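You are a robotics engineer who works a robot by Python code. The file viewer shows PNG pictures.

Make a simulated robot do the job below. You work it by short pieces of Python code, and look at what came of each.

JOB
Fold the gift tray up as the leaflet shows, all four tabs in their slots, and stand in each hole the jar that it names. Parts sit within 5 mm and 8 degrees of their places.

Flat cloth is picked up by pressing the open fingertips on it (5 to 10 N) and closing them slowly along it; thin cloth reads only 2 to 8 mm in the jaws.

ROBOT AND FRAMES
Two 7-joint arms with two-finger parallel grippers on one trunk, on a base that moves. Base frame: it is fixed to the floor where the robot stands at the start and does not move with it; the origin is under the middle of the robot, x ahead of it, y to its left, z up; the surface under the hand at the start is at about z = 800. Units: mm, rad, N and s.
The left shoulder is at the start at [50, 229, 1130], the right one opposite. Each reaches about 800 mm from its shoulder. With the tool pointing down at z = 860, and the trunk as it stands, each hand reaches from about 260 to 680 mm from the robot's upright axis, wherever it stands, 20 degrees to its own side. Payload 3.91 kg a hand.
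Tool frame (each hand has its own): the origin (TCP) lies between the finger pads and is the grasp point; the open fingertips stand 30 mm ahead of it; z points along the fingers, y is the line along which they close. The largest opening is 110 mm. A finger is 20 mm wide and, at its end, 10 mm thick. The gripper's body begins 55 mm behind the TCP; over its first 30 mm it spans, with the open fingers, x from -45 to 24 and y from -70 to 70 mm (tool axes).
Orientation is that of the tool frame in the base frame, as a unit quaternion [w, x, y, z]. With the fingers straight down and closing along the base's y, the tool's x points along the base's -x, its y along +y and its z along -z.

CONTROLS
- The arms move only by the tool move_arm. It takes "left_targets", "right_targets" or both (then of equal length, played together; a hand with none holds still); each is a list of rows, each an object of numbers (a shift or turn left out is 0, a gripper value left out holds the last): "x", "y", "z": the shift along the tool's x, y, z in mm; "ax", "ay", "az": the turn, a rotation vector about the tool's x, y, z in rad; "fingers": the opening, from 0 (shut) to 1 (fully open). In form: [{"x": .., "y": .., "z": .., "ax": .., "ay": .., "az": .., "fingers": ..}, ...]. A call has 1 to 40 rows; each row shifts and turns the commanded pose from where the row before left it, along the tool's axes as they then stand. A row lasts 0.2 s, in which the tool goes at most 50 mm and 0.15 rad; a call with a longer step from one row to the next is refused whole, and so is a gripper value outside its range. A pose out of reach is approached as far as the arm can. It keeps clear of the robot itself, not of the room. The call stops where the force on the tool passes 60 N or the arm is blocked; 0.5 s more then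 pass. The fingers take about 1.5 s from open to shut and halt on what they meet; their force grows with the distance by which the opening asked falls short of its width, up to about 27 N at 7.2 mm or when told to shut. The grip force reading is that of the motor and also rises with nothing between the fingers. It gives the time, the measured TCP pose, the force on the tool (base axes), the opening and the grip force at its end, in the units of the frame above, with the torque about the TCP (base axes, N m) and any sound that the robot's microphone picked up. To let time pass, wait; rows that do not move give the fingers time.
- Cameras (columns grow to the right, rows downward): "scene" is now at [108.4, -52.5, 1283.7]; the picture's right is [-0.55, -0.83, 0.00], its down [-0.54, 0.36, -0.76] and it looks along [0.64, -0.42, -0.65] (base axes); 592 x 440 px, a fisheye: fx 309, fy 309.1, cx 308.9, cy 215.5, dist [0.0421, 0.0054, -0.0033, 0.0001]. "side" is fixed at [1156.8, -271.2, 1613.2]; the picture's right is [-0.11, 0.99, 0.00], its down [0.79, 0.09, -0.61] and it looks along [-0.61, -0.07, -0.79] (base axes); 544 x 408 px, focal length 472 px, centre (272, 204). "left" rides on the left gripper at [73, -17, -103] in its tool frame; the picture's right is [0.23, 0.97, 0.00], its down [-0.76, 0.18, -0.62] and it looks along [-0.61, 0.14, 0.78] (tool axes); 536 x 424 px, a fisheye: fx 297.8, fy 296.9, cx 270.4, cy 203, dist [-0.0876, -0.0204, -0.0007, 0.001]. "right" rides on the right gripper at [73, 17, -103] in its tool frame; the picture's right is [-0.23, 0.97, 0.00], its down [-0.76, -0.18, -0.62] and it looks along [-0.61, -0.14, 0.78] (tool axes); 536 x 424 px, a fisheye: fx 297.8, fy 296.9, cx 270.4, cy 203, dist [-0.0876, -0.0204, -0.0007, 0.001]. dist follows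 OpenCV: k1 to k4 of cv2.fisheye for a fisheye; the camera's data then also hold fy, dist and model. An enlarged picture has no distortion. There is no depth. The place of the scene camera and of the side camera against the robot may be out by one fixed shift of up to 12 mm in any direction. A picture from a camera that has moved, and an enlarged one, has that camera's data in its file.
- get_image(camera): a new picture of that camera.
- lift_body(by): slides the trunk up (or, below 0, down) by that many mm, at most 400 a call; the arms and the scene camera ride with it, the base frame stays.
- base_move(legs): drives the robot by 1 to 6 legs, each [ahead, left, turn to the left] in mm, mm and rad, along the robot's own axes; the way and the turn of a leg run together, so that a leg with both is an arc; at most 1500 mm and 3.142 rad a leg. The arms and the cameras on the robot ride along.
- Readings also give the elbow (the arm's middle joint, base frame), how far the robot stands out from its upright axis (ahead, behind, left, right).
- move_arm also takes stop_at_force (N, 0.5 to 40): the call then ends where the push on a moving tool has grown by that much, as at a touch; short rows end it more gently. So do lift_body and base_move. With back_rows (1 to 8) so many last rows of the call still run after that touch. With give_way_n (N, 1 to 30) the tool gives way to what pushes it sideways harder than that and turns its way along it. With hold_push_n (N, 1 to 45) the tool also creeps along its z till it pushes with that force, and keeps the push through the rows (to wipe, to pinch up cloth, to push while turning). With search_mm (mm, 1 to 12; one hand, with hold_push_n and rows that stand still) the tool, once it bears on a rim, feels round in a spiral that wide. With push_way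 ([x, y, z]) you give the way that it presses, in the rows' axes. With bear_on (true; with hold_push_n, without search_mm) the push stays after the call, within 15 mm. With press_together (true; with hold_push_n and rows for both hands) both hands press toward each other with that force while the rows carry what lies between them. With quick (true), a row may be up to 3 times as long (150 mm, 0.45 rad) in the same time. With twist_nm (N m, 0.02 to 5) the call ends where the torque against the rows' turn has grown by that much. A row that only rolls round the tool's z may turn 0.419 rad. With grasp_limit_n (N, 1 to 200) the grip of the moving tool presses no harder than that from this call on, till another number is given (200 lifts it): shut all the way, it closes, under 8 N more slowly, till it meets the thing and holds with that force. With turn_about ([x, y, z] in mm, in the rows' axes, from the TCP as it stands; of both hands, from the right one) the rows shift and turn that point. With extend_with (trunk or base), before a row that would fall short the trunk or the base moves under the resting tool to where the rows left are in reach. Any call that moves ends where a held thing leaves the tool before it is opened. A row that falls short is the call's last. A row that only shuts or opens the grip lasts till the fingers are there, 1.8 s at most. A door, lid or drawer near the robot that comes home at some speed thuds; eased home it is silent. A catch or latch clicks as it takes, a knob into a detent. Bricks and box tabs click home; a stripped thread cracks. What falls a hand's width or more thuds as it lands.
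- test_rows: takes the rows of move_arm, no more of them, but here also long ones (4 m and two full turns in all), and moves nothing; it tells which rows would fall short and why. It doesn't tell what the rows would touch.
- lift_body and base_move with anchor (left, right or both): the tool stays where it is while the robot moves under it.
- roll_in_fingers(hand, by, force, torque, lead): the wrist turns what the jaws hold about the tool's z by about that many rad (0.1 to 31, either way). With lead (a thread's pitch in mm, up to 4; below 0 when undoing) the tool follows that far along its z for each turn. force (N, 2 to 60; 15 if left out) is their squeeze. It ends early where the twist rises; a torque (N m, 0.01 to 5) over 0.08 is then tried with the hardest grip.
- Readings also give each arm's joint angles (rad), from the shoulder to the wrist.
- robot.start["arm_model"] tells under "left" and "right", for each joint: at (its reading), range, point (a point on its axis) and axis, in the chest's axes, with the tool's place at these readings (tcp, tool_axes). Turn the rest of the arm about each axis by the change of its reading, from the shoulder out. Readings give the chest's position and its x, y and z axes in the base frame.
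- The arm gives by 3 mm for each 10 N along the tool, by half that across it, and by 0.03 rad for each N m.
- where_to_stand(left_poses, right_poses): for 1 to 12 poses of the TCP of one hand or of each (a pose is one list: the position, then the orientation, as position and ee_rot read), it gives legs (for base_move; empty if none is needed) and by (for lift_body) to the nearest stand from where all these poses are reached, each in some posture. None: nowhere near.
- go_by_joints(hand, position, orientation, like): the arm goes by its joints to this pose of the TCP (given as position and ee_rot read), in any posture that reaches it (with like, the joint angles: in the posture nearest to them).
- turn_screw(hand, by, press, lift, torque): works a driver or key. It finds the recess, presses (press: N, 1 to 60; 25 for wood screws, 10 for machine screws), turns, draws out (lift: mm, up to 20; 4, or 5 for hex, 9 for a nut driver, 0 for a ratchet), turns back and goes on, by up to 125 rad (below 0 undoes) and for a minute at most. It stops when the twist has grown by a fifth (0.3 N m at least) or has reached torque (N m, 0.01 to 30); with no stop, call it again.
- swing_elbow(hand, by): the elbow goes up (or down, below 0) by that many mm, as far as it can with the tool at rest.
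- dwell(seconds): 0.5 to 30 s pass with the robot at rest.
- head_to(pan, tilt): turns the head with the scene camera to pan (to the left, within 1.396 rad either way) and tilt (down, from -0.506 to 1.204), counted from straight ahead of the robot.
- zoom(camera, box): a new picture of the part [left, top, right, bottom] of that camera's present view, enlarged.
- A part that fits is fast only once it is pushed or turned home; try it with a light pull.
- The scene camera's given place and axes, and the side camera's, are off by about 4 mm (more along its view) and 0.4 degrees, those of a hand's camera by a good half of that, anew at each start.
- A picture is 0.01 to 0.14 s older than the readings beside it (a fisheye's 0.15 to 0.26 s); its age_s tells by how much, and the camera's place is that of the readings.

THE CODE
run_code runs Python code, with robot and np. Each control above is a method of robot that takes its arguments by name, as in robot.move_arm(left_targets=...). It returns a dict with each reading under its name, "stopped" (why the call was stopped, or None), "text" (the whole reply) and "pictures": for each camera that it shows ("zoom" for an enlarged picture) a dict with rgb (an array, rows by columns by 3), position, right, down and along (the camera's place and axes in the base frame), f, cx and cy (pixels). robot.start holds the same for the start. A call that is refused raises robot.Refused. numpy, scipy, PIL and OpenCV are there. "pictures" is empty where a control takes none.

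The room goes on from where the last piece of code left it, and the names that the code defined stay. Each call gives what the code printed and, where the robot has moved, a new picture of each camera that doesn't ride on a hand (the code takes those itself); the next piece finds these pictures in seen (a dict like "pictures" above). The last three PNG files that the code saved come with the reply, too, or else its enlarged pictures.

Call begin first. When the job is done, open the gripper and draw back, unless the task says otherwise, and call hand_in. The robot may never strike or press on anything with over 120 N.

Request:
begin()

```text
The code runs in /workdir/runs/start0.
time_s: 0.0
left_position: [416.0, -20.1, 1069.9]
left_ee_rot: [0.0, 0.0, 1.0, 0.0]
left_force: [-0.6, 0.4, -0.9]
left_moment: [-0.01, 0.01, 0.04]
left_opening: 110.2
left_gripper_force: 0.1
left_joint angles: [1.784, 0.185, -1.414, 1.562, -1.36, 1.765, -1.728]
left_elbow: [350.4, 270.1, 1196.0]
right_position: [356.4, -429.8, 1061.2]
right_ee_rot: [0.0, -0.001, 1.0, 0.0]
right_force: [0.3, 0.6, -0.3]
right_moment: [-0.01, 0.0, 0.04]
right_opening: 109.9
right_gripper_force: 0.1
right_joint angles: [0.031, 2.121, -0.033, 1.909, 2.096, -1.4, 0.274]
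right_elbow: [63.1, -494.4, 1288.5]
trunk travel left (down, up): [-350.0, 153.0]
robot x, y, heading: [-0.2, -0.6, 0.004]
stands out: [461.0, 295.0, 324.0, 563.0]
chest position: [-0.2, -0.8, 1129.2]
chest axes: [[1.0, 0.0, 0.0], [0.0, 1.0, 0.0], [0.0, 0.0, 1.0]]
head pan, tilt: [-0.585, 0.703]
at 0 s; pictures: scene, side
```

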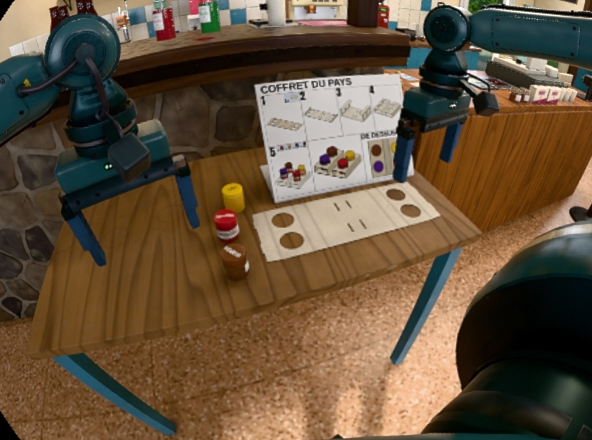

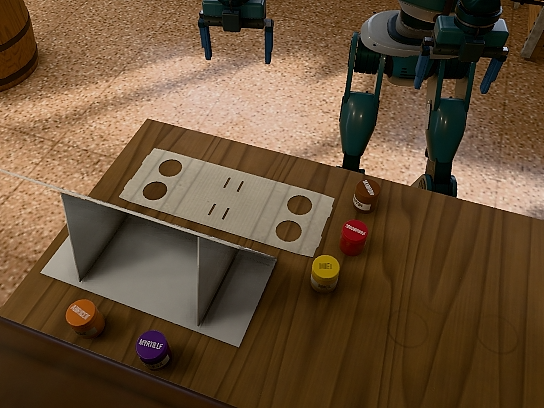

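```python
from PIL import Image
print(robot.start.keys())
def save(p,name):
    Image.fromarray(p['rgb']).save(name)
r=robot.zoom(camera='scene',box=[250,65,420,205]); save(r['pictures']['zoom'],'a.png')
print({k:v for k,v in r['pictures']['zoom'].items() if k!='rgb'}, r['pictures']['zoom']['rgb'].shape)
r=robot.zoom(camera='side',box=[110,130,390,300]); save(r['pictures']['zoom'],'b.png')
r=robot.zoom(camera='scene',box=[200,160,450,290]); save(r['pictures']['zoom'],'c.png')
print(robot.start['arm_model'])
```

```text
dict_keys(['stopped', 'text', 'time_s', 'left_position', 'left_ee_rot', 'left_force', 'left_moment', 'left_opening', 'left_gripper_force', 'left_joint angles', 'left_elbow', 'right_position', 'right_ee_rot', 'right_force', 'right_moment', 'right_opening', 'right_gripper_force', 'right_joint angles', 'right_elbow', 'trunk travel left (down, up)', 'robot x, y, heading', 'stands out', 'chest position', 'chest axes', 'head pan, tilt', 'pictures', 'arm_model'])
{'position': array([ 108.4,  -52.5, 1283.7]), 'right': array([-0.5524, -0.8336,  0.    ]), 'down': array([-0.5389,  0.3572, -0.7629]), 'along': array([ 0.6359, -0.4214, -0.6465]), 'f': 970.0, 'cx': 200.9, 'cy': 576.9, 'age_s': 0.236} (592, 592, 3)
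{'left': {'at': [1.78442, 0.18483, -1.41424, 1.56155, -1.35874, 1.7647, -1.72823], 'range': [[-1.15192, 2.96706], [-0.40143, 2.56563], [-2.56563, 2.56563], [0.03491, 2.51327], [-2.86234, 2.86234], [-2.00713, 2.00713], [-3.00197, 3.00197]], 'point': [[50.0, 164.6, 0.0], [50.0, 229.0, 0.0], [139.3, 246.1, 19.4], [350.7, 266.6, 68.4], [384.6, 177.4, 91.1], [415.9, -20.3, 130.4], [415.9, -20.3, 75.4]], 'axis': [[0.0, -1.0, 0.0], [-0.212, 0.0, 0.9773], [-0.9606, -0.1839, -0.2084], [0.2375, -0.1533, -0.9592], [-0.1533, 0.9692, -0.1928], [0.9877, 0.1563, 0.0001], [-0.0001, 0.0, 1.0]], 'slides': [False, False, False, False, False, False, False], 'tcp': [415.9, -20.3, -59.6], 'tool_axes': [[-1.0, 0.0004, -0.0001], [0.0004, 1.0, 0.0], [0.0001, 0.0, -1.0]]}, 'right': {'at': [0.03107, 2.12127, -0.03264, 1.90852, 2.09631, -1.39975, 0.27367], 'range': [[-1.15192, 2.96706], [-0.40143, 2.56563], [-2.56563, 2.56563], [0.03491, 2.51327], [-2.86234, 2.86234], [-2.00713, 2.00713], [-3.00197, 3.00197]], 'point': [[50.0, -164.6, 0.0], [50.0, -229.0, 0.0], [48.5, -308.3, 48.6], [64.9, -493.6, 162.1], [162.3, -484.2, 155.7], [355.9, -429.8, 121.0], [355.9, -429.8, 66.0]], 'axis': [[0.0, -1.0, 0.0], [-0.9995, 0.0, -0.0311], [-0.0163, -0.8523, 0.5228], [0.0061, 0.5228, 0.8524], [0.9488, 0.2663, -0.1701], [0.2703, -0.9628, 0.0], [0.0001, 0.0001, -1.0]], 'slides': [False, False, False, False, False, False, False], 'tcp': [355.9, -429.8, -69.0], 'tool_axes': [[-1.0, -0.0001, -0.0001], [-0.0001, 1.0, 0.0001], [0.0001, 0.0001, -1.0]]}}
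at 0 s; pictures: a.png, b.png, c.png
```

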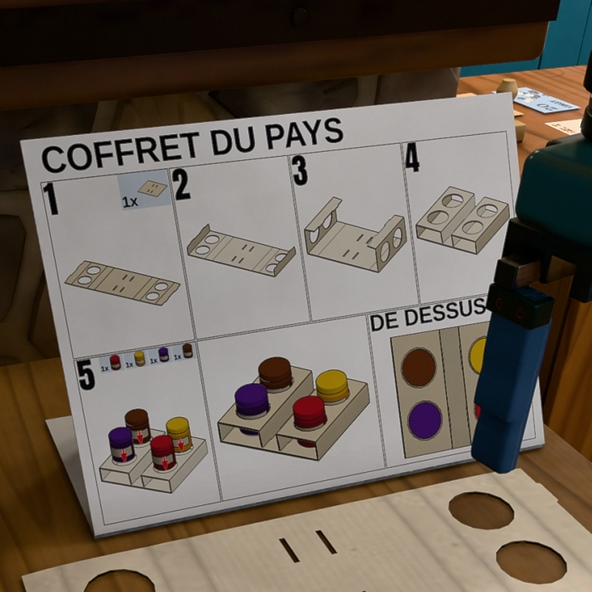

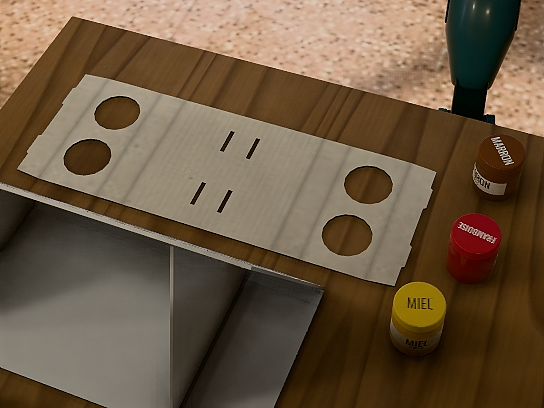

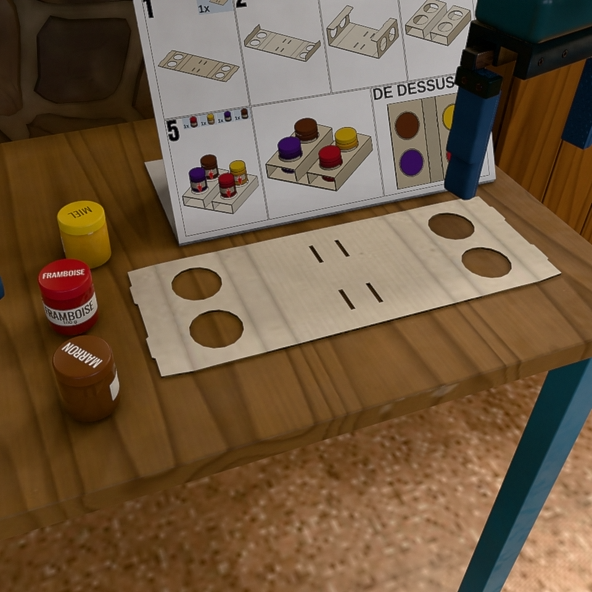

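```python
r=robot.zoom(camera='scene',box=[258,85,338,150]); save(r['pictures']['zoom'],'a.png')
r=robot.zoom(camera='scene',box=[330,80,410,140]); save(r['pictures']['zoom'],'b.png')
r=robot.zoom(camera='scene',box=[265,135,370,200]); save(r['pictures']['zoom'],'c.png')
```

```text
at 0 s; pictures: a.png, b.png, c.png
```

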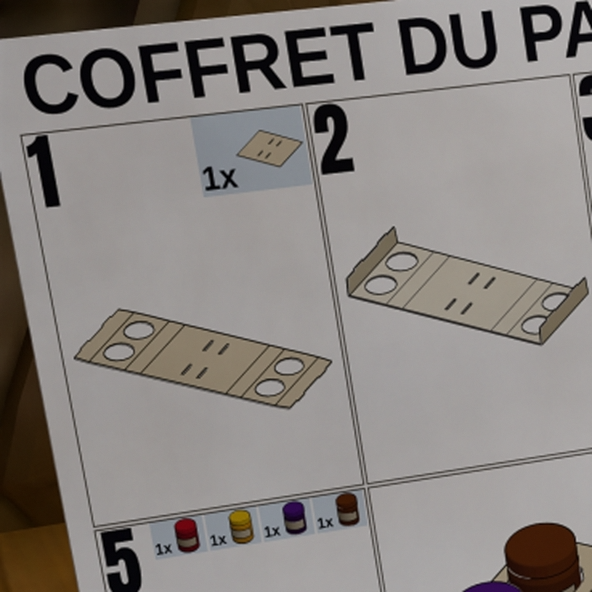

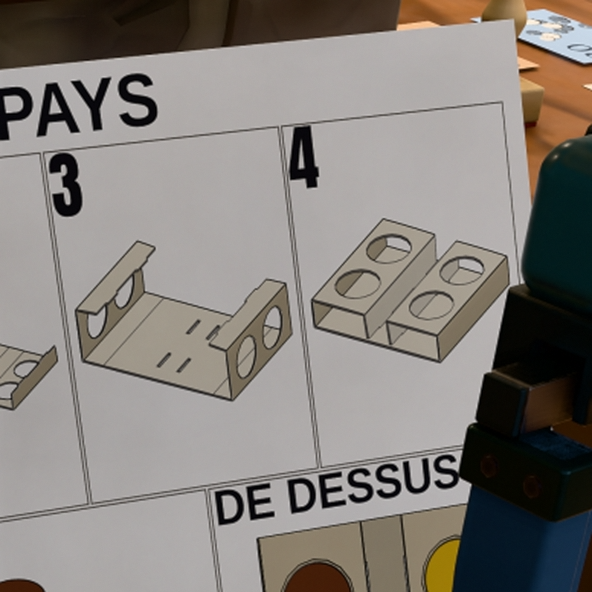

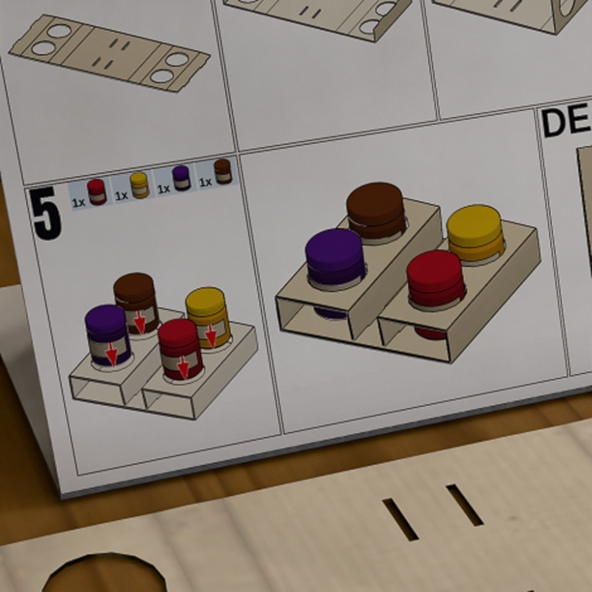

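```python
import cv2
from scipy.spatial.transform import Rotation as Rot
def ray(p,u,v):
    if p.get('dist') is not None and p.get('model','')!='':
        K=np.array([[p['f'],0,p['cx']],[0,p.get('fy',p['f']),p['cy']],[0,0,1.]])
        if 'fish' in str(p.get('model')):
            x,y=cv2.fisheye.undistortPoints(np.array([[[u,v]]],float),K,np.array(p['dist'],float))[0,0]
        else:
            x,y=cv2.undistortPoints(np.array([[[u,v]]],float),K,np.array(p['dist'],float))[0,0]
    else:
        x,y=(u-p['cx'])/p['f'],(v-p['cy'])/p['f']
    d=np.array(p['right'])*x+np.array(p['down'])*y+np.array(p['along'])
    return np.array(p['position'],float),d/np.linalg.norm(d)
def onz(p,u,v,z):
    o,d=ray(p,u,v); return o+d*(z-o[2])/d[2]
def tri(*obs):
    A=np.zeros((3,3));b=np.zeros(3);R=[]
    for p,u,v in obs:
        o,d=ray(p,u,v);M=np.eye(3)-np.outer(d,d);A+=M;b+=M@o;R.append((o,M))
    X=np.linalg.solve(A,b)
    return X,[round(float(np.linalg.norm(M@(X-o))),1) for o,M in R]
def proj(p,X):
    X=np.atleast_2d(np.array(X,float))-np.array(p['position'])
    c=np.stack([X@np.array(p['right']),X@np.array(p['down']),X@np.array(p['along'])],1)
    if p.get('dist') is not None and 'fish' in str(p.get('model')):
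        r=np.hypot(c[:,0],c[:,1]);th=np.arctan2(r,c[:,2]);k=p['dist']
        thd=th*(1+k[0]*th**2+k[1]*th**4+k[2]*th**6+k[3]*th**8)
        s=thd/np.maximum(r,1e-9)
        return np.stack([p['f']*c[:,0]*s+p['cx'],p.get('fy',p['f'])*c[:,1]*s+p['cy']],1)
    return np.stack([p['f']*c[:,0]/c[:,2]+p['cx'],p['f']*c[:,1]/c[:,2]+p['cy']],1)
np.set_printoptions(precision=1,suppress=True)
print({k:v for k,v in robot.start['pictures']['scene'].items() if k!='rgb'})
zs=robot.zoom(camera='side',box=[110,130,390,300])['pictures']['zoom']
zc=robot.zoom(camera='scene',box=[200,160,450,290])['pictures']['zoom']
pairs={'nearR':((86,74),(561,272)),'farR':((17,169),(481,197)),'nearL':((436,172),(162,376)),'farL':((394,286),(128,271)),
'hole nR':((117,112),(486,263)),'hole fR':((87,157),(451,226)),'hole nL':((368,185),(216,329)),'hole fL':((347,235),(196,284))}
for k,(a,b) in pairs.items():
    print(k,tri((zs,*a),(zc,*b)),onz(zs,*a,800),onz(zc,*b,800))
for n in ['left','right']:
    r=robot.get_image(camera=n); save(r['pictures'][n],n+'.png')
```

```text
{'position': array([ 108.4,  -52.5, 1283.7]), 'right': array([-0.6, -0.8,  0. ]), 'down': array([-0.5,  0.4, -0.8]), 'along': array([ 0.6, -0.4, -0.6]), 'f': 309.0, 'cx': 308.9, 'cy': 215.5, 'fy': 309.1, 'dist': array([ 0.,  0., -0.,  0.]), 'model': 'fisheye', 'age_s': 0.236}
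nearR (array([ 394.9, -637.8,  806.1]), [2.8, 2.8]) [ 391.8 -637.8  800. ] [ 398.6 -649.3  800. ]
farR (array([ 545.7, -679.3,  802.4]), [3.7, 3.7]) [ 547.  -676.7  800. ] [ 548.6 -688.   800. ]
nearL (array([ 503.3, -208.5,  805.5]), [4.0, 4.0]) [ 500.2 -204.3  800. ] [ 507.2 -214.4  800. ]
farL (array([ 657.2, -247.5,  805.2]), [4.2, 4.2]) [ 655.3 -243.2  800. ] [ 662.7 -253.9  800. ]
hole nR (array([ 451.6, -585. ,  804.3]), [2.0, 2.0]) [ 449.6 -584.7  800. ] [ 454.8 -592.6  800. ]
hole fR (array([ 522.1, -603.3,  803.7]), [2.5, 2.5]) [ 521.2 -602.3  800. ] [ 525.8 -611.2  800. ]
hole nL (array([ 528.8, -282.5,  804.2]), [3.4, 3.4]) [ 527.  -279.4  800. ] [ 532.3 -288.1  800. ]
hole fL (array([ 598.5, -299.8,  804.1]), [3.3, 3.3]) [ 597.1 -296.9  800. ] [ 602.6 -305.4  800. ]
at 0 s; pictures: left.png, right.png
```

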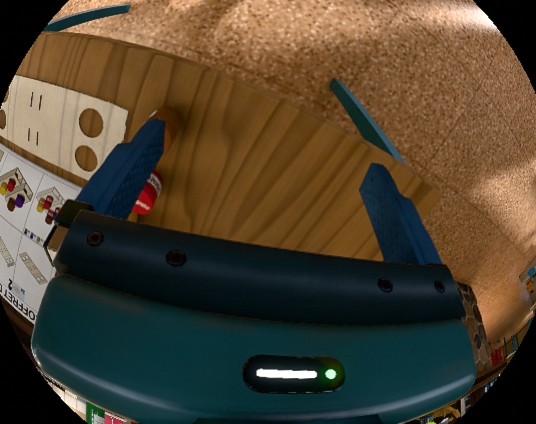

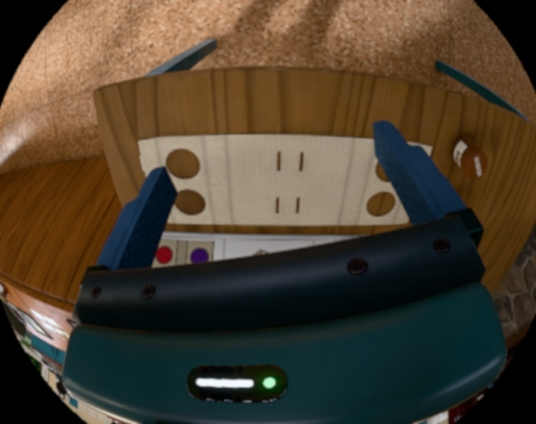

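```python
S=robot.start['pictures']['side'];C=robot.start['pictures']['scene']
for k,uv in {'table nearR':(148,119),'near edge':(543,219),'table farR':(0,305),'leaf base farR':(41,272),'leaf base farL':(239,346),'leaf base nearL':(278,258)}.items():
    print(k,onz(S,*uv,803))
for k,uv in {'table nearR':(483,237),'table nearL':(28,352),'leaf footL':(275,203),'leaf footR':(414,176)}.items():
    print(k,onz(C,*uv,803))
print('leaf top L',tri((S,277,256),(C,254,84)))
for k,(a,b) in {'miel':((325,266),(232,190)),'framb':((355,231),(225,217)),'marron':((367,189),(234,252))}.items():
    print(k,tri((S,*a),(C,*b)))
print('purple',onz(S,152,345,855),'orange',onz(S,81,313,855))
r=robot.zoom(camera='side',box=[0,270,200,408]); save(r['pictures']['zoom'],'a.png')
r=robot.zoom(camera='side',box=[260,170,360,270]); save(r['pictures']['zoom'],'b.png')
r=robot.zoom(camera='scene',box=[240,190,330,275]); save(r['pictures']['zoom'],'c.png')
```

```text
table nearR [ 296.4 -678.8  803. ]
near edge [510.6 236.1 803. ]
table farR [ 823.3 -816.5  803. ]
leaf base farR [ 747.9 -769.   803. ]
leaf base farL [ 853.  -362.5  803. ]
leaf base nearL [ 666.5 -312.2  803. ]
table nearR [ 279.3 -674.7  803. ]
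table nearL [540.  329.7 803. ]
leaf footL [ 669.6 -321.2  803. ]
leaf footR [ 560. -726.  803.]
leaf top L (array([ 809.5, -326.2, 1065.8]), [27.7, 27.7])
miel (array([ 707.5, -224.6,  859.3]), [2.6, 2.6])
framb (array([ 622.9, -171.4,  858.9]), [4.2, 4.2])
marron (array([ 515.2, -147. ,  860. ]), [4.2, 4.2])
purple [ 886.2 -499.5  855. ] orange [ 844.  -635.9  855. ]
at 0 s; pictures: a.png, b.png, c.png
```

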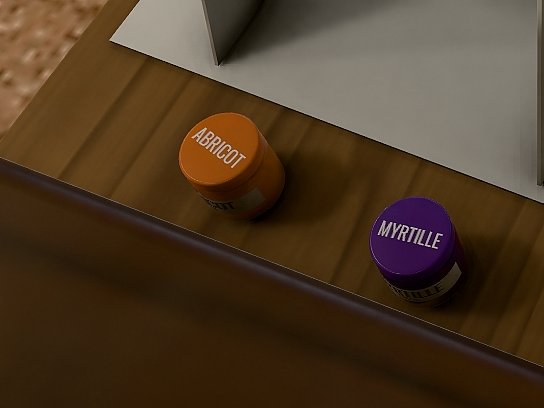

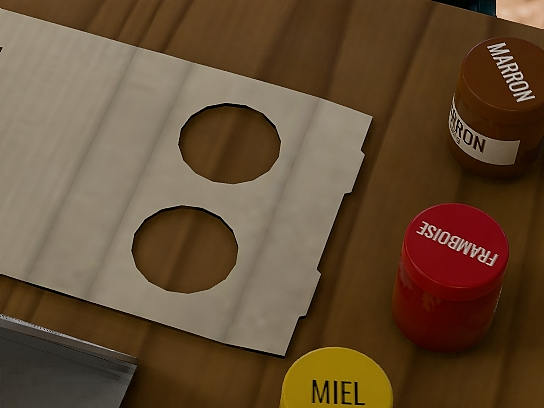

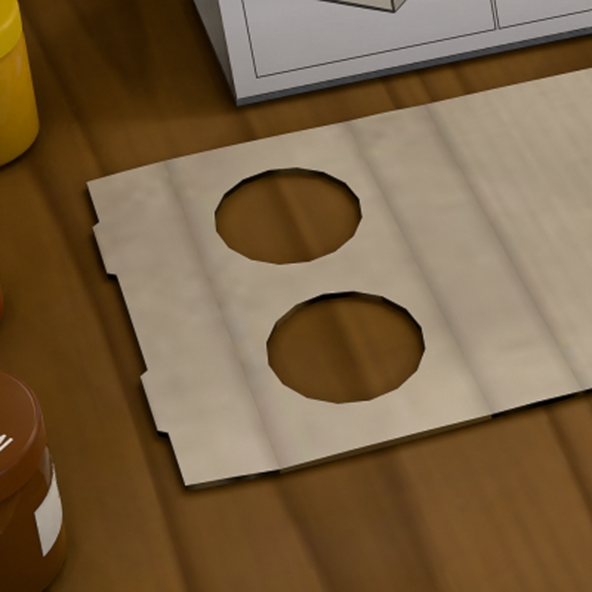

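```python
ims=[]
for pan,tilt in [(-1.3,0.5),(0.0,0.4),(1.2,0.5)]:
    r=robot.head_to(pan=pan,tilt=tilt)
    p=robot.get_image(camera='scene')['pictures']['scene']; ims.append(p)
for p,n in zip(ims,'abc'): save(p,n+'.png')
print(r['text'])
```

```text
time_s: 5.2
left_position: [416.0, -20.1, 1069.9]
left_ee_rot: [0.0, 0.0, 1.0, 0.0]
left_force: [-0.6, 0.1, 0.3]
left_moment: [0.03, 0.0, 0.0]
left_opening: 110.2
left_gripper_force: 0.0
left_joint angles: [1.784, 0.185, -1.414, 1.562, -1.358, 1.765, -1.728]
left_elbow: [350.4, 270.1, 1196.0]
right_position: [356.4, -429.8, 1061.2]
right_ee_rot: [0.0, -0.001, 1.0, 0.0]
right_force: [-0.3, 0.5, 0.3]
right_moment: [0.02, 0.04, -0.03]
right_opening: 109.9
right_gripper_force: 0.1
right_joint angles: [0.031, 2.121, -0.033, 1.909, 2.096, -1.4, 0.274]
right_elbow: [63.1, -494.4, 1288.5]
trunk travel left (down, up): [-350.0, 153.0]
robot x, y, heading: [-0.2, -0.6, 0.004]
stands out: [461.0, 295.0, 324.0, 563.0]
chest position: [-0.2, -0.8, 1129.2]
chest axes: [[1.0, 0.0, 0.0], [0.0, 1.0, 0.0], [0.0, 0.0, 1.0]]
head pan, tilt: [1.201, 0.499]
at 5 s; pictures: scene, side, a.png, b.png, c.png
```

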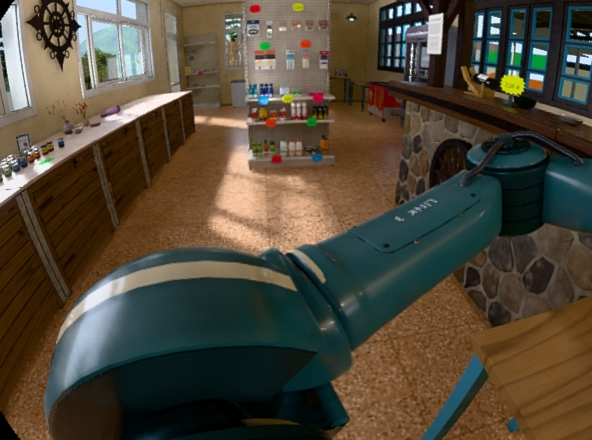

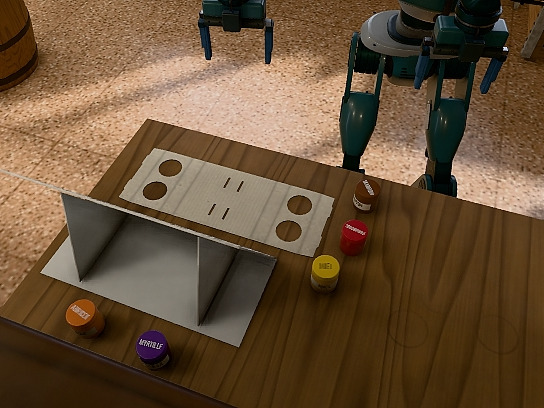

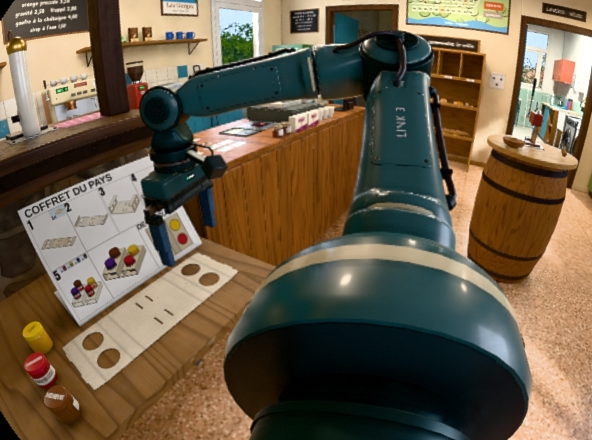

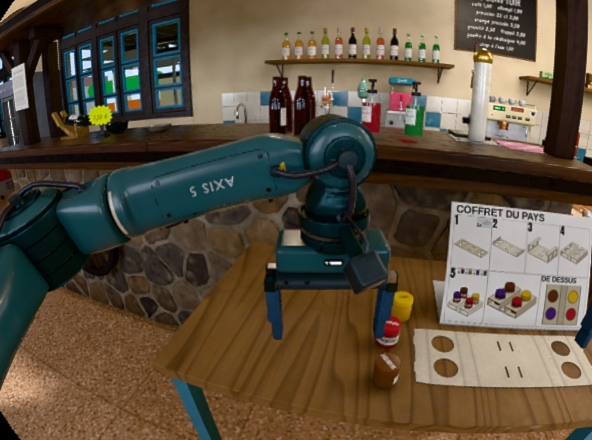

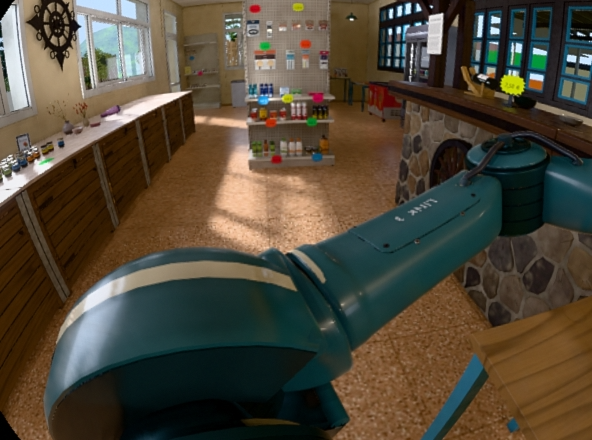

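```python
r=robot.head_to(pan=0,tilt=0.75)
r=robot.base_move(legs=[[0,0,-0.25],[0,-300,0]])
print(r['text'])
p=robot.get_image(camera='scene')['pictures']['scene']
```

```text
time_s: 11.1
left_position: [322.1, -410.9, 1070.6]
left_ee_rot: [0.0, 0.13, 0.992, 0.0]
left_force: [-0.1, 0.6, 0.0]
left_moment: [-0.01, 0.03, 0.0]
left_opening: 110.2
left_gripper_force: 0.0
left_joint angles: [1.784, 0.185, -1.414, 1.562, -1.36, 1.765, -1.728]
left_elbow: [332.3, -119.5, 1196.7]
right_position: [160.2, -790.4, 1061.0]
right_ee_rot: [0.0, 0.13, 0.992, 0.0]
right_force: [-0.3, 0.4, -0.9]
right_moment: [-0.03, -0.04, 0.0]
right_opening: 109.9
right_gripper_force: 0.1
right_joint angles: [0.031, 2.121, -0.033, 1.909, 2.096, -1.4, 0.274]
right_elbow: [-139.7, -776.8, 1292.2]
trunk travel left (down, up): [-350.0, 153.0]
robot x, y, heading: [-70.4, -282.4, -0.261]
stands out: [461.0, 295.0, 324.0, 562.0]
chest position: [-73.8, -285.2, 1131.2]
chest axes: [[0.9665, -0.2567, 0.0], [0.2567, 0.9665, -0.0003], [0.0001, 0.0003, 1.0]]
head pan, tilt: [0.0, 0.752]
at 11 s; pictures: scene, side
```

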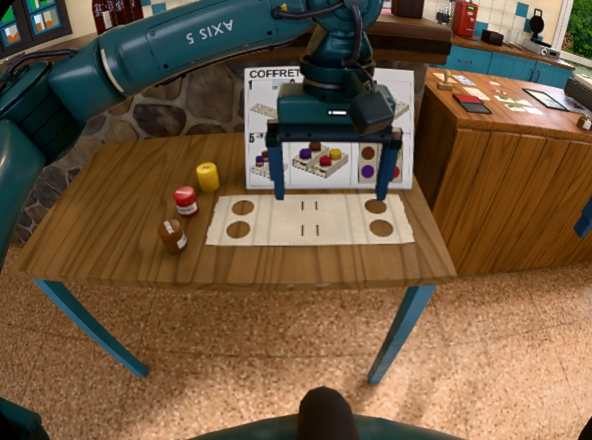

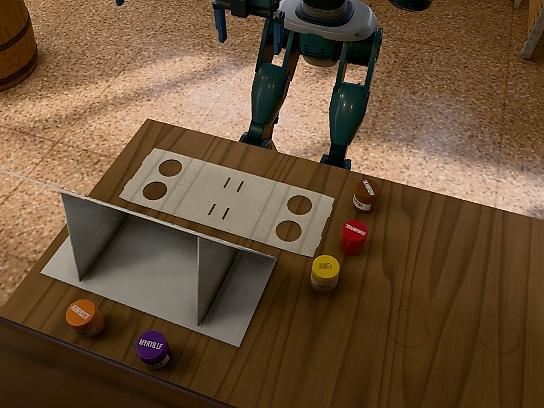

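```python
np.set_printoptions(precision=2,suppress=True,linewidth=160)
TH=np.radians(-14.2)
RT=Rot.from_euler('z',TH).as_matrix()   # table frame (a: away, b: left, z) -> base
def W(p): return RT@np.array(p,float)
def Tb(p): return RT.T@np.array(p,float)
ST={}
def upd(r):
    global ST
    if 'left_position' in r: ST=r
    return r
upd(r)
def q2R(q): return Rot.from_quat([q[1],q[2],q[3],q[0]]).as_matrix()
def R2q(R):
    q=Rot.from_matrix(R).as_quat(); return [float(q[3]),float(q[0]),float(q[1]),float(q[2])]
def pose(h): return Tb(ST[h+'_position']), RT.T@q2R(ST[h+'_ee_rot'])   # in table frame
def Rz(d): return Rot.from_euler('z',d,degrees=True).as_matrix()
def Rx(d): return Rot.from_euler('x',d,degrees=True).as_matrix()
def Ry(d): return Rot.from_euler('y',d,degrees=True).as_matrix()
DOWN=np.diag([-1.,1,-1])
def interp(P0,P1,step=40,astep=0.13,n=None):
    p0,R0=P0;p1,R1=P1
    rv=Rot.from_matrix(R0.T@R1).as_rotvec()
    if n is None: n=int(max(1,np.ceil(np.linalg.norm(np.array(p1)-p0)/step),np.ceil(np.linalg.norm(rv)/astep)))
    return [(p0+(np.array(p1,float)-p0)*i/n,R0@Rot.from_rotvec(rv*i/n).as_matrix()) for i in range(1,n+1)]
def mkrows(P0,poses,fingers=None):
    rows=[];p,R=P0
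    for p1,R1 in poses:
        d=R.T@(np.array(p1,float)-p);rv=Rot.from_matrix(R.T@R1).as_rotvec()
        row=dict(x=float(d[0]),y=float(d[1]),z=float(d[2]),ax=float(rv[0]),ay=float(rv[1]),az=float(rv[2]))
        if fingers is not None: row['fingers']=float(fingers)
        rows.append(row);p,R=np.array(p1,float),R1
    return rows
def show(h):
    p,R=pose(h)
    print(h,'p',p,'x',R[:,0],'z',R[:,2],'F',Tb(ST[h+'_force']),'M',Tb(ST[h+'_moment']),'open',ST[h+'_opening'],'gf',ST[h+'_gripper_force'],'\n   q',np.array(ST[h+'_joint angles']),'elbow',Tb(ST[h+'_elbow']),'stopped:',ST['stopped'], extra(ST))
KN=('time_s','left_','right_','trunk travel','robot x','stands out','chest ','head pan')
def extra(r): return [l for l in r['text'].split('\n') if l.strip() and not l.startswith(KN)]
def runrows(h,rows,**kw):
    for i in range(0,len(rows),40):
        r=upd(robot.move_arm(**{h+'_targets':rows[i:i+40]},**kw))
        if r['stopped']: break
    return r
def go(h,p=None,R=None,fingers=None,step=40,astep=0.13,quiet=False,**kw):
    P0=pose(h)
    P1=(np.array(p,float) if p is not None else P0[0],R if R is not None else P0[1])
    r=runrows(h,mkrows(P0,interp(P0,P1,step,astep),fingers),**kw)
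    if not quiet: show(h)
    return r
def grip(h,f,**kw):
    r=upd(robot.move_arm(**{h+'_targets':[{'fingers':float(f)}]},**kw)); return r
def test(h,poses):
    return robot.test_rows(**{h+'_targets':mkrows(pose(h),poses)})['text']
def joints(h,p,R,like=None):
    kw={} if like is None else {'like':[float(x) for x in like]}
    r=upd(robot.go_by_joints(hand=h,position=[float(x) for x in W(p)],orientation=R2q(RT@R),**kw)); show(h); return r
def tcam(p):
    q=dict(p)
    for k in ['position','right','down','along']: q[k]=Tb(p[k])
    return q
def img(c,name=None):
    p=tcam(robot.get_image(camera=c)['pictures'][c])
    if name: save(p,name)
    return p
def zoom(c,box,name=None):
    p=tcam(robot.zoom(camera=c,box=[int(x) for x in box])['pictures']['zoom'])
    if name: save(p,name)
    return p
def zoomat(c,X,half=50,name=None):
    p=img(c);u,v=proj(p,X)[0];H,Wd=p['rgb'].shape[:2]
    u=np.clip(u,half,Wd-half);v=np.clip(v,half,H-half)
    return zoom(c,[u-half,v-half,u+half,v+half],name)
show('left');show('right')
print(Tb([525,-443,803]),Tb(ST['chest position']))
go('left',[500,-130,1000],DOWN)
go('right',[500,-470,1000],DOWN)
img('left','a.png');img('right','b.png');
```

```text
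left p [ 413.06 -319.33 1070.6 ] x [-1.    0.01  0.  ] z [ 0.  0. -1.] F [-0.24  0.56  0.  ] M [-0.02  0.03  0.  ] open 110.2 gf 0.0 
   q [ 1.78  0.18 -1.41  1.56 -1.36  1.76 -1.73] elbow [ 351.46  -34.33 1196.7 ] stopped: None []
right p [ 349.2  -726.95 1061.  ] x [-1.    0.01  0.  ] z [ 0.  0. -1.] F [-0.39  0.31 -0.9 ] M [-0.02 -0.05  0.  ] open 109.9 gf 0.1 
   q [ 0.03  2.12 -0.03  1.91  2.1  -1.4   0.27] elbow [  55.12 -787.33 1292.2 ] stopped: None []
[ 617.63 -300.68  803.  ] [  -1.58 -294.59 1131.2 ]
left p [ 500.41 -130.12 1002.3 ] x [-1.  0.  0.] z [-0. -0. -1.] F [-0.1   0.39  0.  ] M [ 0.   -0.01  0.01] open 110.2 gf 0.0 
   q [ 1.64  0.65 -1.47  1.58 -1.51  1.71 -2.2 ] elbow [ 312.31  102.03 1149.1 ] stopped: None ["left joints allow a turn about the tool's z of: [0.698, -5.236]"]
right p [ 497.69 -467.5  1000.6 ] x [-1.  0. -0.] z [ 0.  0. -1.] F [ 0.41  0.83 -0.3 ] M [-0.02  0.    0.02] open 109.9 gf 0.1 
   q [-1.12  2.56  1.11  1.57  1.95 -1.38  0.86] elbow [ 291.19 -679.53 1237.2 ] stopped: None ["right joints allow a turn about the tool's z of: [2.094, -3.84]"]
at 15 s; pictures: scene, side, a.png, b.png
```

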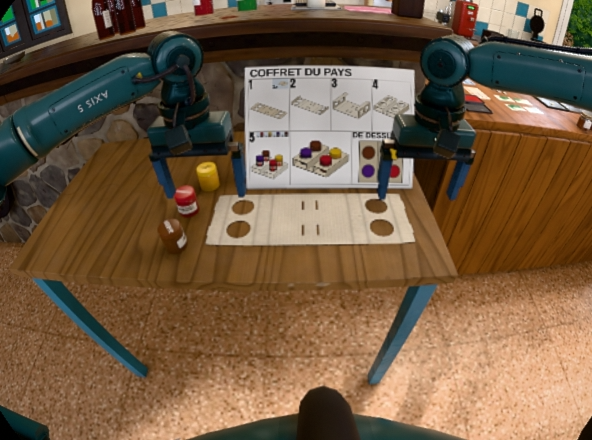

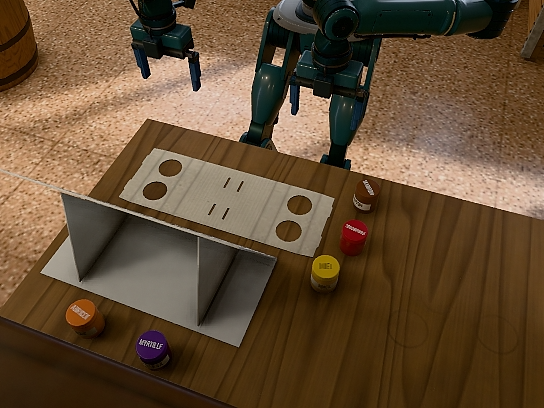

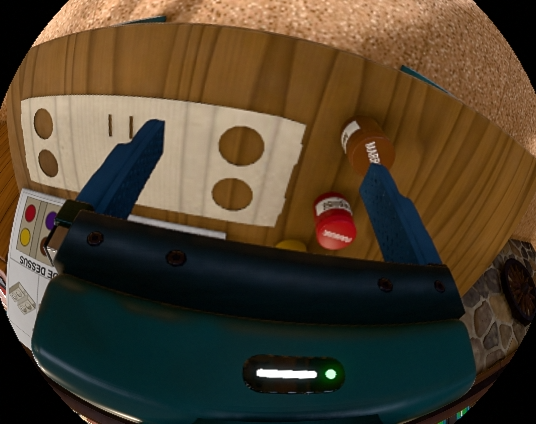

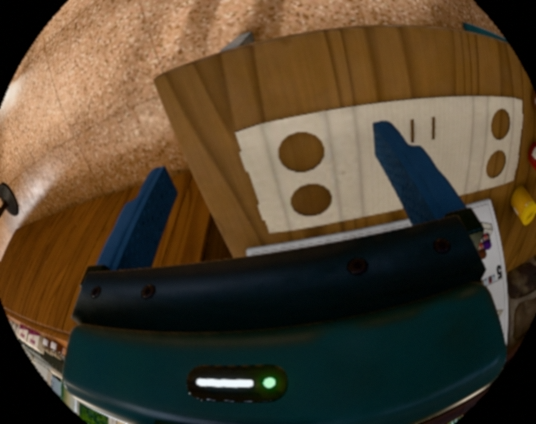

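```python
def ortho(p,z,a0,a1,b0,b1,s=2,name=None,grid=20):
    # picture: up = +a, left = +b
    A,B=np.meshgrid(np.arange(a1,a0,-1/s),np.arange(b1,b0,-1/s),indexing='ij')
    uv=proj(p,np.stack([A.ravel(),B.ravel(),np.full(A.size,z)],1)).astype(np.float32)
    im=cv2.remap(p['rgb'],uv[:,0].reshape(A.shape),uv[:,1].reshape(A.shape),cv2.INTER_CUBIC)
    im=np.ascontiguousarray(im)
    if grid:
        for a in range(int(np.ceil(a0/grid))*grid,int(a1),grid):
            y=int((a1-a)*s);cv2.line(im,(0,y),(8,y),(0,255,255),1);cv2.putText(im,str(a),(10,y+4),0,0.35,(0,255,255),1)
        for b in range(int(np.ceil(b0/grid))*grid,int(b1),grid):
            x=int((b1-b)*s);cv2.line(im,(x,0),(x,8),(0,255,255),1);cv2.putText(im,str(b),(x-14,20),0,0.35,(0,255,255),1)
    if name: Image.fromarray(im).save(name)
    return im
pl=zoom('left',[90,50,330,290]);pr=zoom('right',[210,50,450,290])
ortho(pl,803,430,720,-340,-40,3,'a.png');ortho(pr,803,430,720,-580,-280,3,'b.png');
zoom('scene',[240,60,420,195],'c.png');
```

```text
at 15 s; pictures: a.png, b.png, c.png
```

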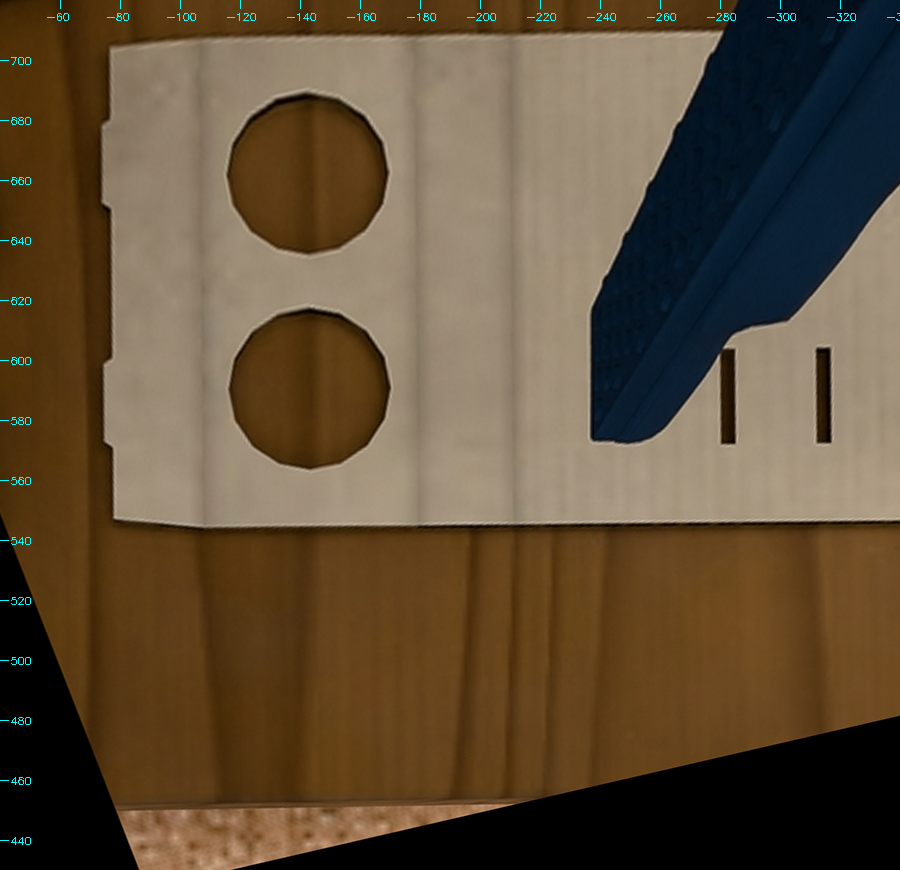

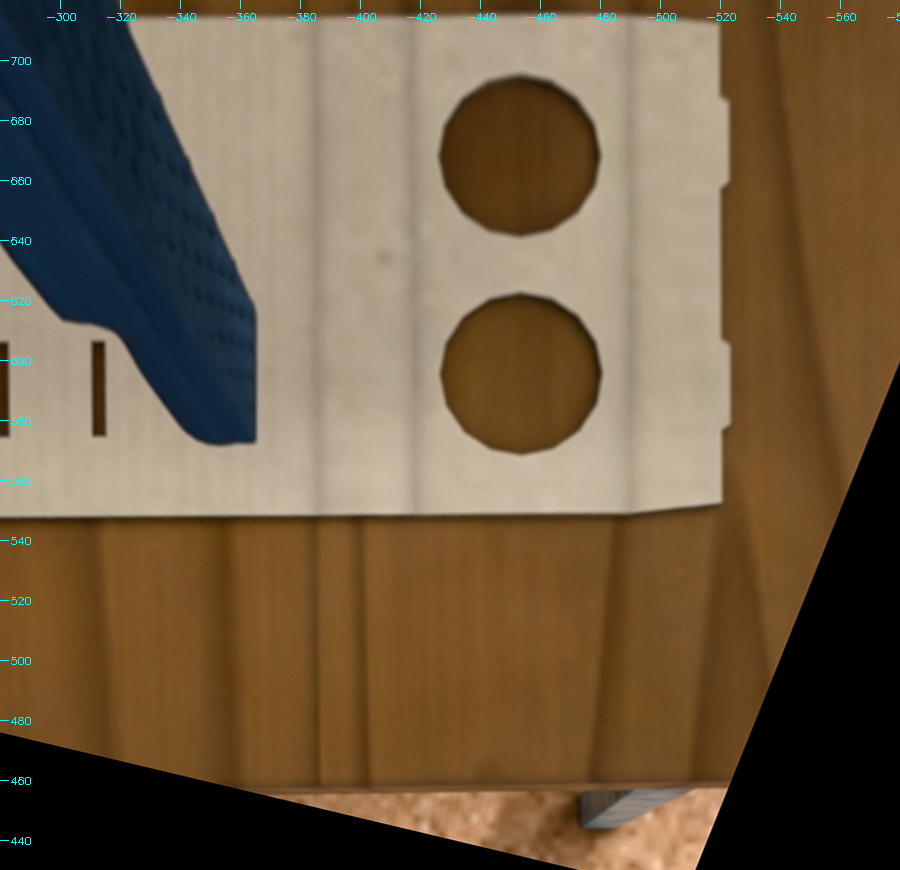

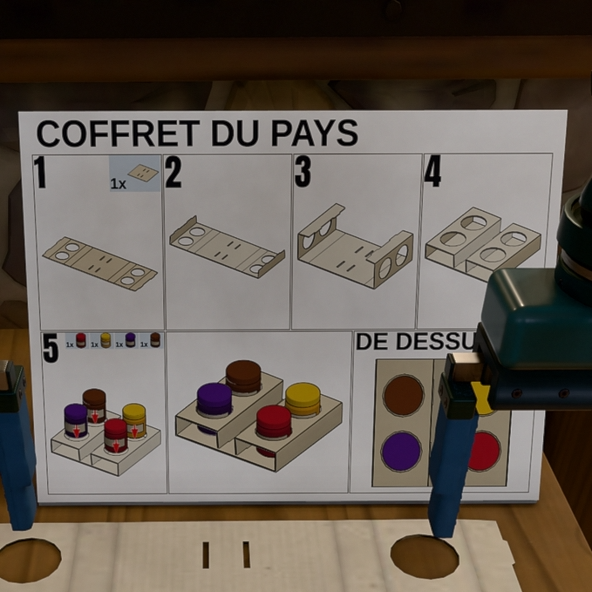

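```python
TH=np.radians(-13.5);RT=Rot.from_euler('z',TH).as_matrix()
from scipy.optimize import least_squares
AM=robot.start['arm_model']
def fk(h,q,full=False):
    m=AM[h];T=np.eye(4);pts=[]
    for i in range(7):
        ax=np.array(m['axis'][i]);ax=ax/np.linalg.norm(ax);pt=np.array(m['point'][i])
        pts.append(T[:3,:3]@pt+T[:3,3])
        R=Rot.from_rotvec(ax*(q[i]-m['at'][i])).as_matrix();Ti=np.eye(4);Ti[:3,:3]=R;Ti[:3,3]=pt-R@pt
        T=T@Ti
    p=T[:3,:3]@np.array(m['tcp'])+T[:3,3];R=T[:3,:3]@np.array(m['tool_axes']).T
    return (p,R,np.array(pts)) if full else (p,R)
def chest():
    return Tb(ST['chest position']),RT.T@np.array(ST['chest axes']).T
def fkT(h,q,ch=None):
    c,Rc=ch or chest();p,R,pts=fk(h,q,True);return c+Rc@p,Rc@R,c+pts@Rc.T
for h in ['left','right']:
    print(fkT(h,ST[h+'_joint angles'])[:2],pose(h))
print(fkT('left',ST['left_joint angles'])[2])
def ik(h,p,R,q0,ch=None,w=0.02):
    rg=np.array(AM[h]['range']);q0=np.clip(q0,rg[:,0]+0.03,rg[:,1]-0.03)
    def f(q):
        pp,RR,_=fkT(h,q,ch);return np.r_[(pp-p)/100,Rot.from_matrix(RR.T@R).as_rotvec()*2,w*(q-q0)]
    s=least_squares(f,q0,bounds=(rg[:,0]+0.02,rg[:,1]-0.02));return s.x,np.linalg.norm(s.fun[:6])
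zoomat('scene',pose('left')[0]+[0,0,40],60,'a.png');
zoomat('side',pose('left')[0]+[0,0,40],50,'b.png');
zoomat('scene',pose('right')[0]+[0,0,40],60,'c.png');
```

```text
(array([ 498.01, -135.16, 1005.93]), array([[-1.  ,  0.02,  0.  ],
       [ 0.02,  1.  , -0.  ],
       [-0.  , -0.  , -1.  ]])) (array([ 497.97, -134.98, 1004.4 ]), array([[-1.  ,  0.02, -0.  ],
       [ 0.02,  1.  , -0.  ],
       [ 0.  , -0.  , -1.  ]]))
(array([ 490.92, -473.48, 1001.1 ]), array([[-1.  ,  0.01,  0.  ],
       [ 0.01,  1.  ,  0.  ],
       [-0.  ,  0.  , -1.  ]])) (array([ 491.94, -473.54, 1000.6 ]), array([[-1.  ,  0.02,  0.  ],
       [ 0.02,  1.  ,  0.  ],
       [-0.  ,  0.  , -1.  ]]))
[[  47.8  -130.6  1129.99]
 [  49.35  -66.22 1129.99]
 [ 124.83  -12.19 1135.24]
 [ 312.43   97.77 1150.35]
 [ 382.81   31.2  1165.76]
 [ 497.65 -134.67 1195.93]
 [ 497.76 -134.81 1140.93]]
at 15 s; pictures: a.png, b.png, c.png
```

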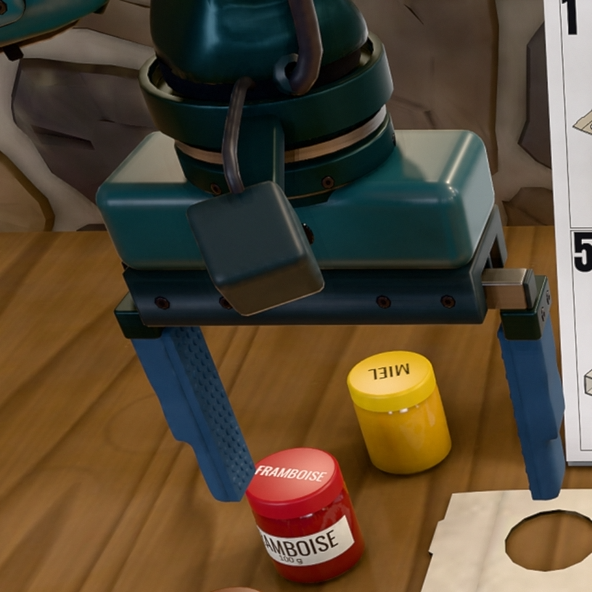

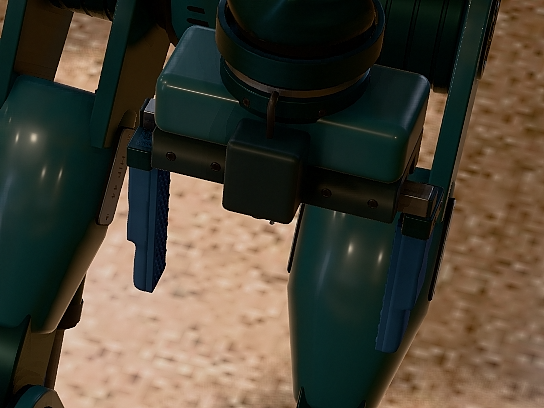

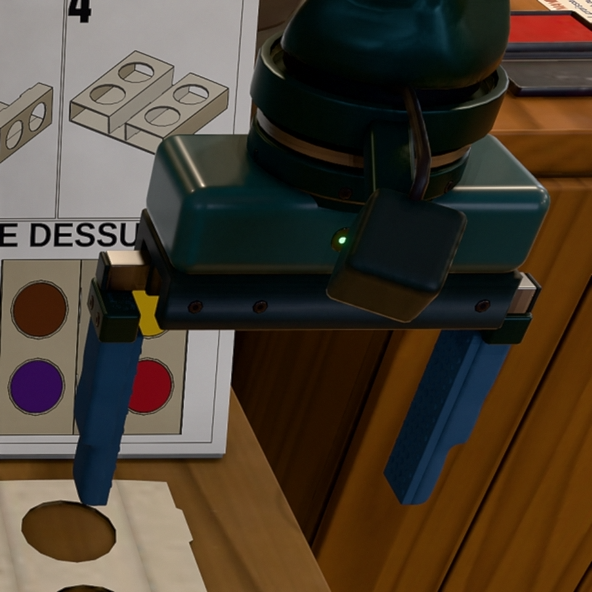

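```python
rng=np.random.default_rng(0)
def margin(h,q):
    rg=np.array(AM[h]['range']);return np.minimum(q-rg[:,0],rg[:,1]-q)
def iks(h,p,R,n=25,ch=None):
    rg=np.array(AM[h]['range']);out=[]
    for i in range(n):
        q,e=ik(h,np.array(p,float),R,rng.uniform(rg[:,0],rg[:,1]),ch,w=0.002)
        if e<0.01: out.append(q)
    return out
HW,TW,IW,BW=32.,71.5,30.,87.
def wallpose(s,a1,a2,a3,cb,zb,A,d=15,flip=False):
    # s=+1 left, -1 right; a1: inner wall crease, a2: deck crease, a3: base crease (deg)
    u=lambda t:np.array([0,s*np.cos(np.radians(t)),np.sin(np.radians(t))])
    p=np.array([A,cb+s*BW,zb])+HW*u(a3)+TW*u(a3+a2)+d*u(a1+a2+a3)
    x=-u(a1+a2+a3)*(-1 if flip else 1);z=np.array([1.,0,0])
    return p,np.stack([x,np.cross(z,x),z],1)
ch=chest();print(ch)
for h,s in [('left',1),('right',-1)]:
    P=wallpose(s,90,45,0,-300,802,420)
    sols=iks(h,*P,n=20)
    for q in sols:
        print(h,q,'m',margin(h,q).min().round(2),'elbow',fkT(h,q)[2][3])
```

```text
(array([  -6.15, -293.96, 1130.  ]), array([[ 1.  ,  0.02, -0.  ],
       [-0.02,  1.  ,  0.  ],
       [ 0.  , -0.  ,  1.  ]]))
left [ 1.42  0.45 -2.55  2.13  2.66  1.97 -1.57] m 0.02 elbow [ 330.16   52.54 1070.27]
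left [-0.48 -0.34 -0.05  2.13 -2.44  0.13  1.33] m 0.06 elbow [ -69.43 -168.57  861.8 ]
left [-0.39  0.12 -0.33  2.13 -1.21 -0.4   0.38] m 0.38 elbow [-48.96 -31.84 837.3 ]
left [-0.43 -0.03 -0.23  2.13  2.04  0.25 -2.96] m 0.04 elbow [-63.01 -77.41 840.57]
left [ 0.31  0.79 -1.25  2.13 -1.07 -1.27  0.9 ] m 0.38 elbow [131.93 138.99 911.83]
left [ 0.72  0.82 -1.71  2.13 -0.94 -1.52  1.06] m 0.38 elbow [202.51 142.77 958.55]
left [-0.47 -0.29 -0.08  2.13 -2.84  0.1   1.77] m 0.02 elbow [ -70.4  -152.61  856.66]
left [-0.4   0.09 -0.31  2.13  1.94  0.37 -2.79] m 0.21 elbow [-52.85 -42.3  837.59]
left [-0.47 -0.29 -0.08  2.13  0.37 -0.11 -1.46] m 0.11 elbow [ -70.31 -155.02  857.4 ]
left [ 1.42  0.45 -2.55  2.13 -0.48 -1.97  1.57] m 0.02 elbow [ 330.19   52.48 1070.32]
left [-0.47 -0.27 -0.09  2.13  0.14 -0.1  -1.21] m 0.13 elbow [ -70.51 -147.69  855.2 ]
right [-0.24  0.38 -0.52  2.11  1.95  0.62 -2.59] m 0.4 elbow [ -18.12 -627.66  842.63]
right [-0.45 -0.35 -0.04  2.11  0.81 -0.18 -1.92] m 0.06 elbow [ -67.57 -415.53  858.9 ]
right [ 1.07  0.73 -2.09  2.11 -0.8  -1.65  1.23] m 0.35 elbow [ 240.63 -723.95 1004.94]
right [-0.41 -0.05 -0.21  2.11 -0.87 -0.2  -0.05] m 0.35 elbow [ -66.7  -501.54  838.53]
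right [-0.45 -0.38 -0.02  2.11 -2.23  0.21  1.1 ] m 0.02 elbow [ -66.01 -405.7   862.43]
right [-0.45 -0.28 -0.08  2.11 -2.61  0.14  1.54] m 0.12 elbow [ -69.49 -433.21  853.21]
right [ 0.35  0.79 -1.27  2.11 -1.05 -1.22  0.91] m 0.4 elbow [ 118.74 -733.48  915.08]
right [ 0.83  0.8  -1.81  2.11 -0.91 -1.51  1.1 ] m 0.4 elbow [ 199.18 -737.67  971.82]
right [-0.27  0.33 -0.48  2.11  1.95  0.57 -2.62] m 0.38 elbow [ -26.39 -614.41  839.92]
right [ 0.68  0.82 -1.64  2.11  2.19  1.42 -2.1 ] m 0.4 elbow [ 174.86 -740.39  953.7 ]
right [ 0.18  0.74 -1.07  2.11  2.05  1.1  -2.3 ] m 0.4 elbow [  86.74 -721.45  895.04]
at 15 s; pictures: none, as the robot has not moved
```

```python
go('right',[430,-473,1040],DOWN)
joints('right',[430,-465,1040],DOWN,like=[1.64,0.65,-1.47,1.58,-1.51,1.71,-2.2])
upd(robot.move_arm(left_targets=[{'fingers':0.0}],right_targets=[{'fingers':0.0}]))
go('left',[500,-200,880],DOWN);go('right',[500,-400,880],DOWN)
```

```text
right p [ 430.55 -473.58 1041.2 ] x [-1. -0. -0.] z [ 0. -0. -1.] F [ 1.1   0.57 -0.2 ] M [0.02 0.04 0.  ] open 109.9 gf 0.0 
   q [-0.99  2.46  1.15  1.81  1.99 -1.45  0.98] elbow [ 248.4  -712.09 1258.8 ] stopped: None ["right joints allow a turn about the tool's z of: [2.094, -4.014]"]
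right p [ 429.67 -466.07 1039.8 ] x [-1. -0.  0.] z [ 0.  0. -1.] F [ 0.15  0.65 -0.5 ] M [-0.01 -0.   -0.01] open 109.9 gf 0.1 
   q [-0.79  2.58  0.88  1.81 -0.97  1.26 -2.25] elbow [ 236.52 -680.59 1311.7 ] stopped: None []
left p [ 500.87 -200.62  874.  ] x [-1. -0. -0.] z [ 0.  0. -1.] F [ 1.6  -0.23  0.7 ] M [0.   0.03 0.  ] open 0.1 gf 19.8 
   q [ 1.46  0.47 -1.61  1.49 -1.67  1.48 -2.08] elbow [ 334.82   47.27 1094.4 ] stopped: None ["left joints allow a turn about the tool's z of: [0.873, -5.061]"]
right p [ 455.29 -442.54  981.3 ] x [-1.  0.  0.] z [-0. -0. -1.] F [ 0.73  0.38 -0.6 ] M [0.01 0.   0.  ] open 0.0 gf 15.6 
   q [-1.16  2.56  1.17  1.73 -1.26  1.36 -2.12] elbow [ 287.96 -681.1  1232.5 ] stopped: None ['right hand out of reach, approached as far as the arm can: row 2 (row 2: joint 1, 2 at its end (1 is at the shoulder); short by 7.0 mm and 0.0 rad)', "right joints allow a turn about the tool's z of: [5.061, -0.873]"]
at 26 s; pictures: scene, side
```

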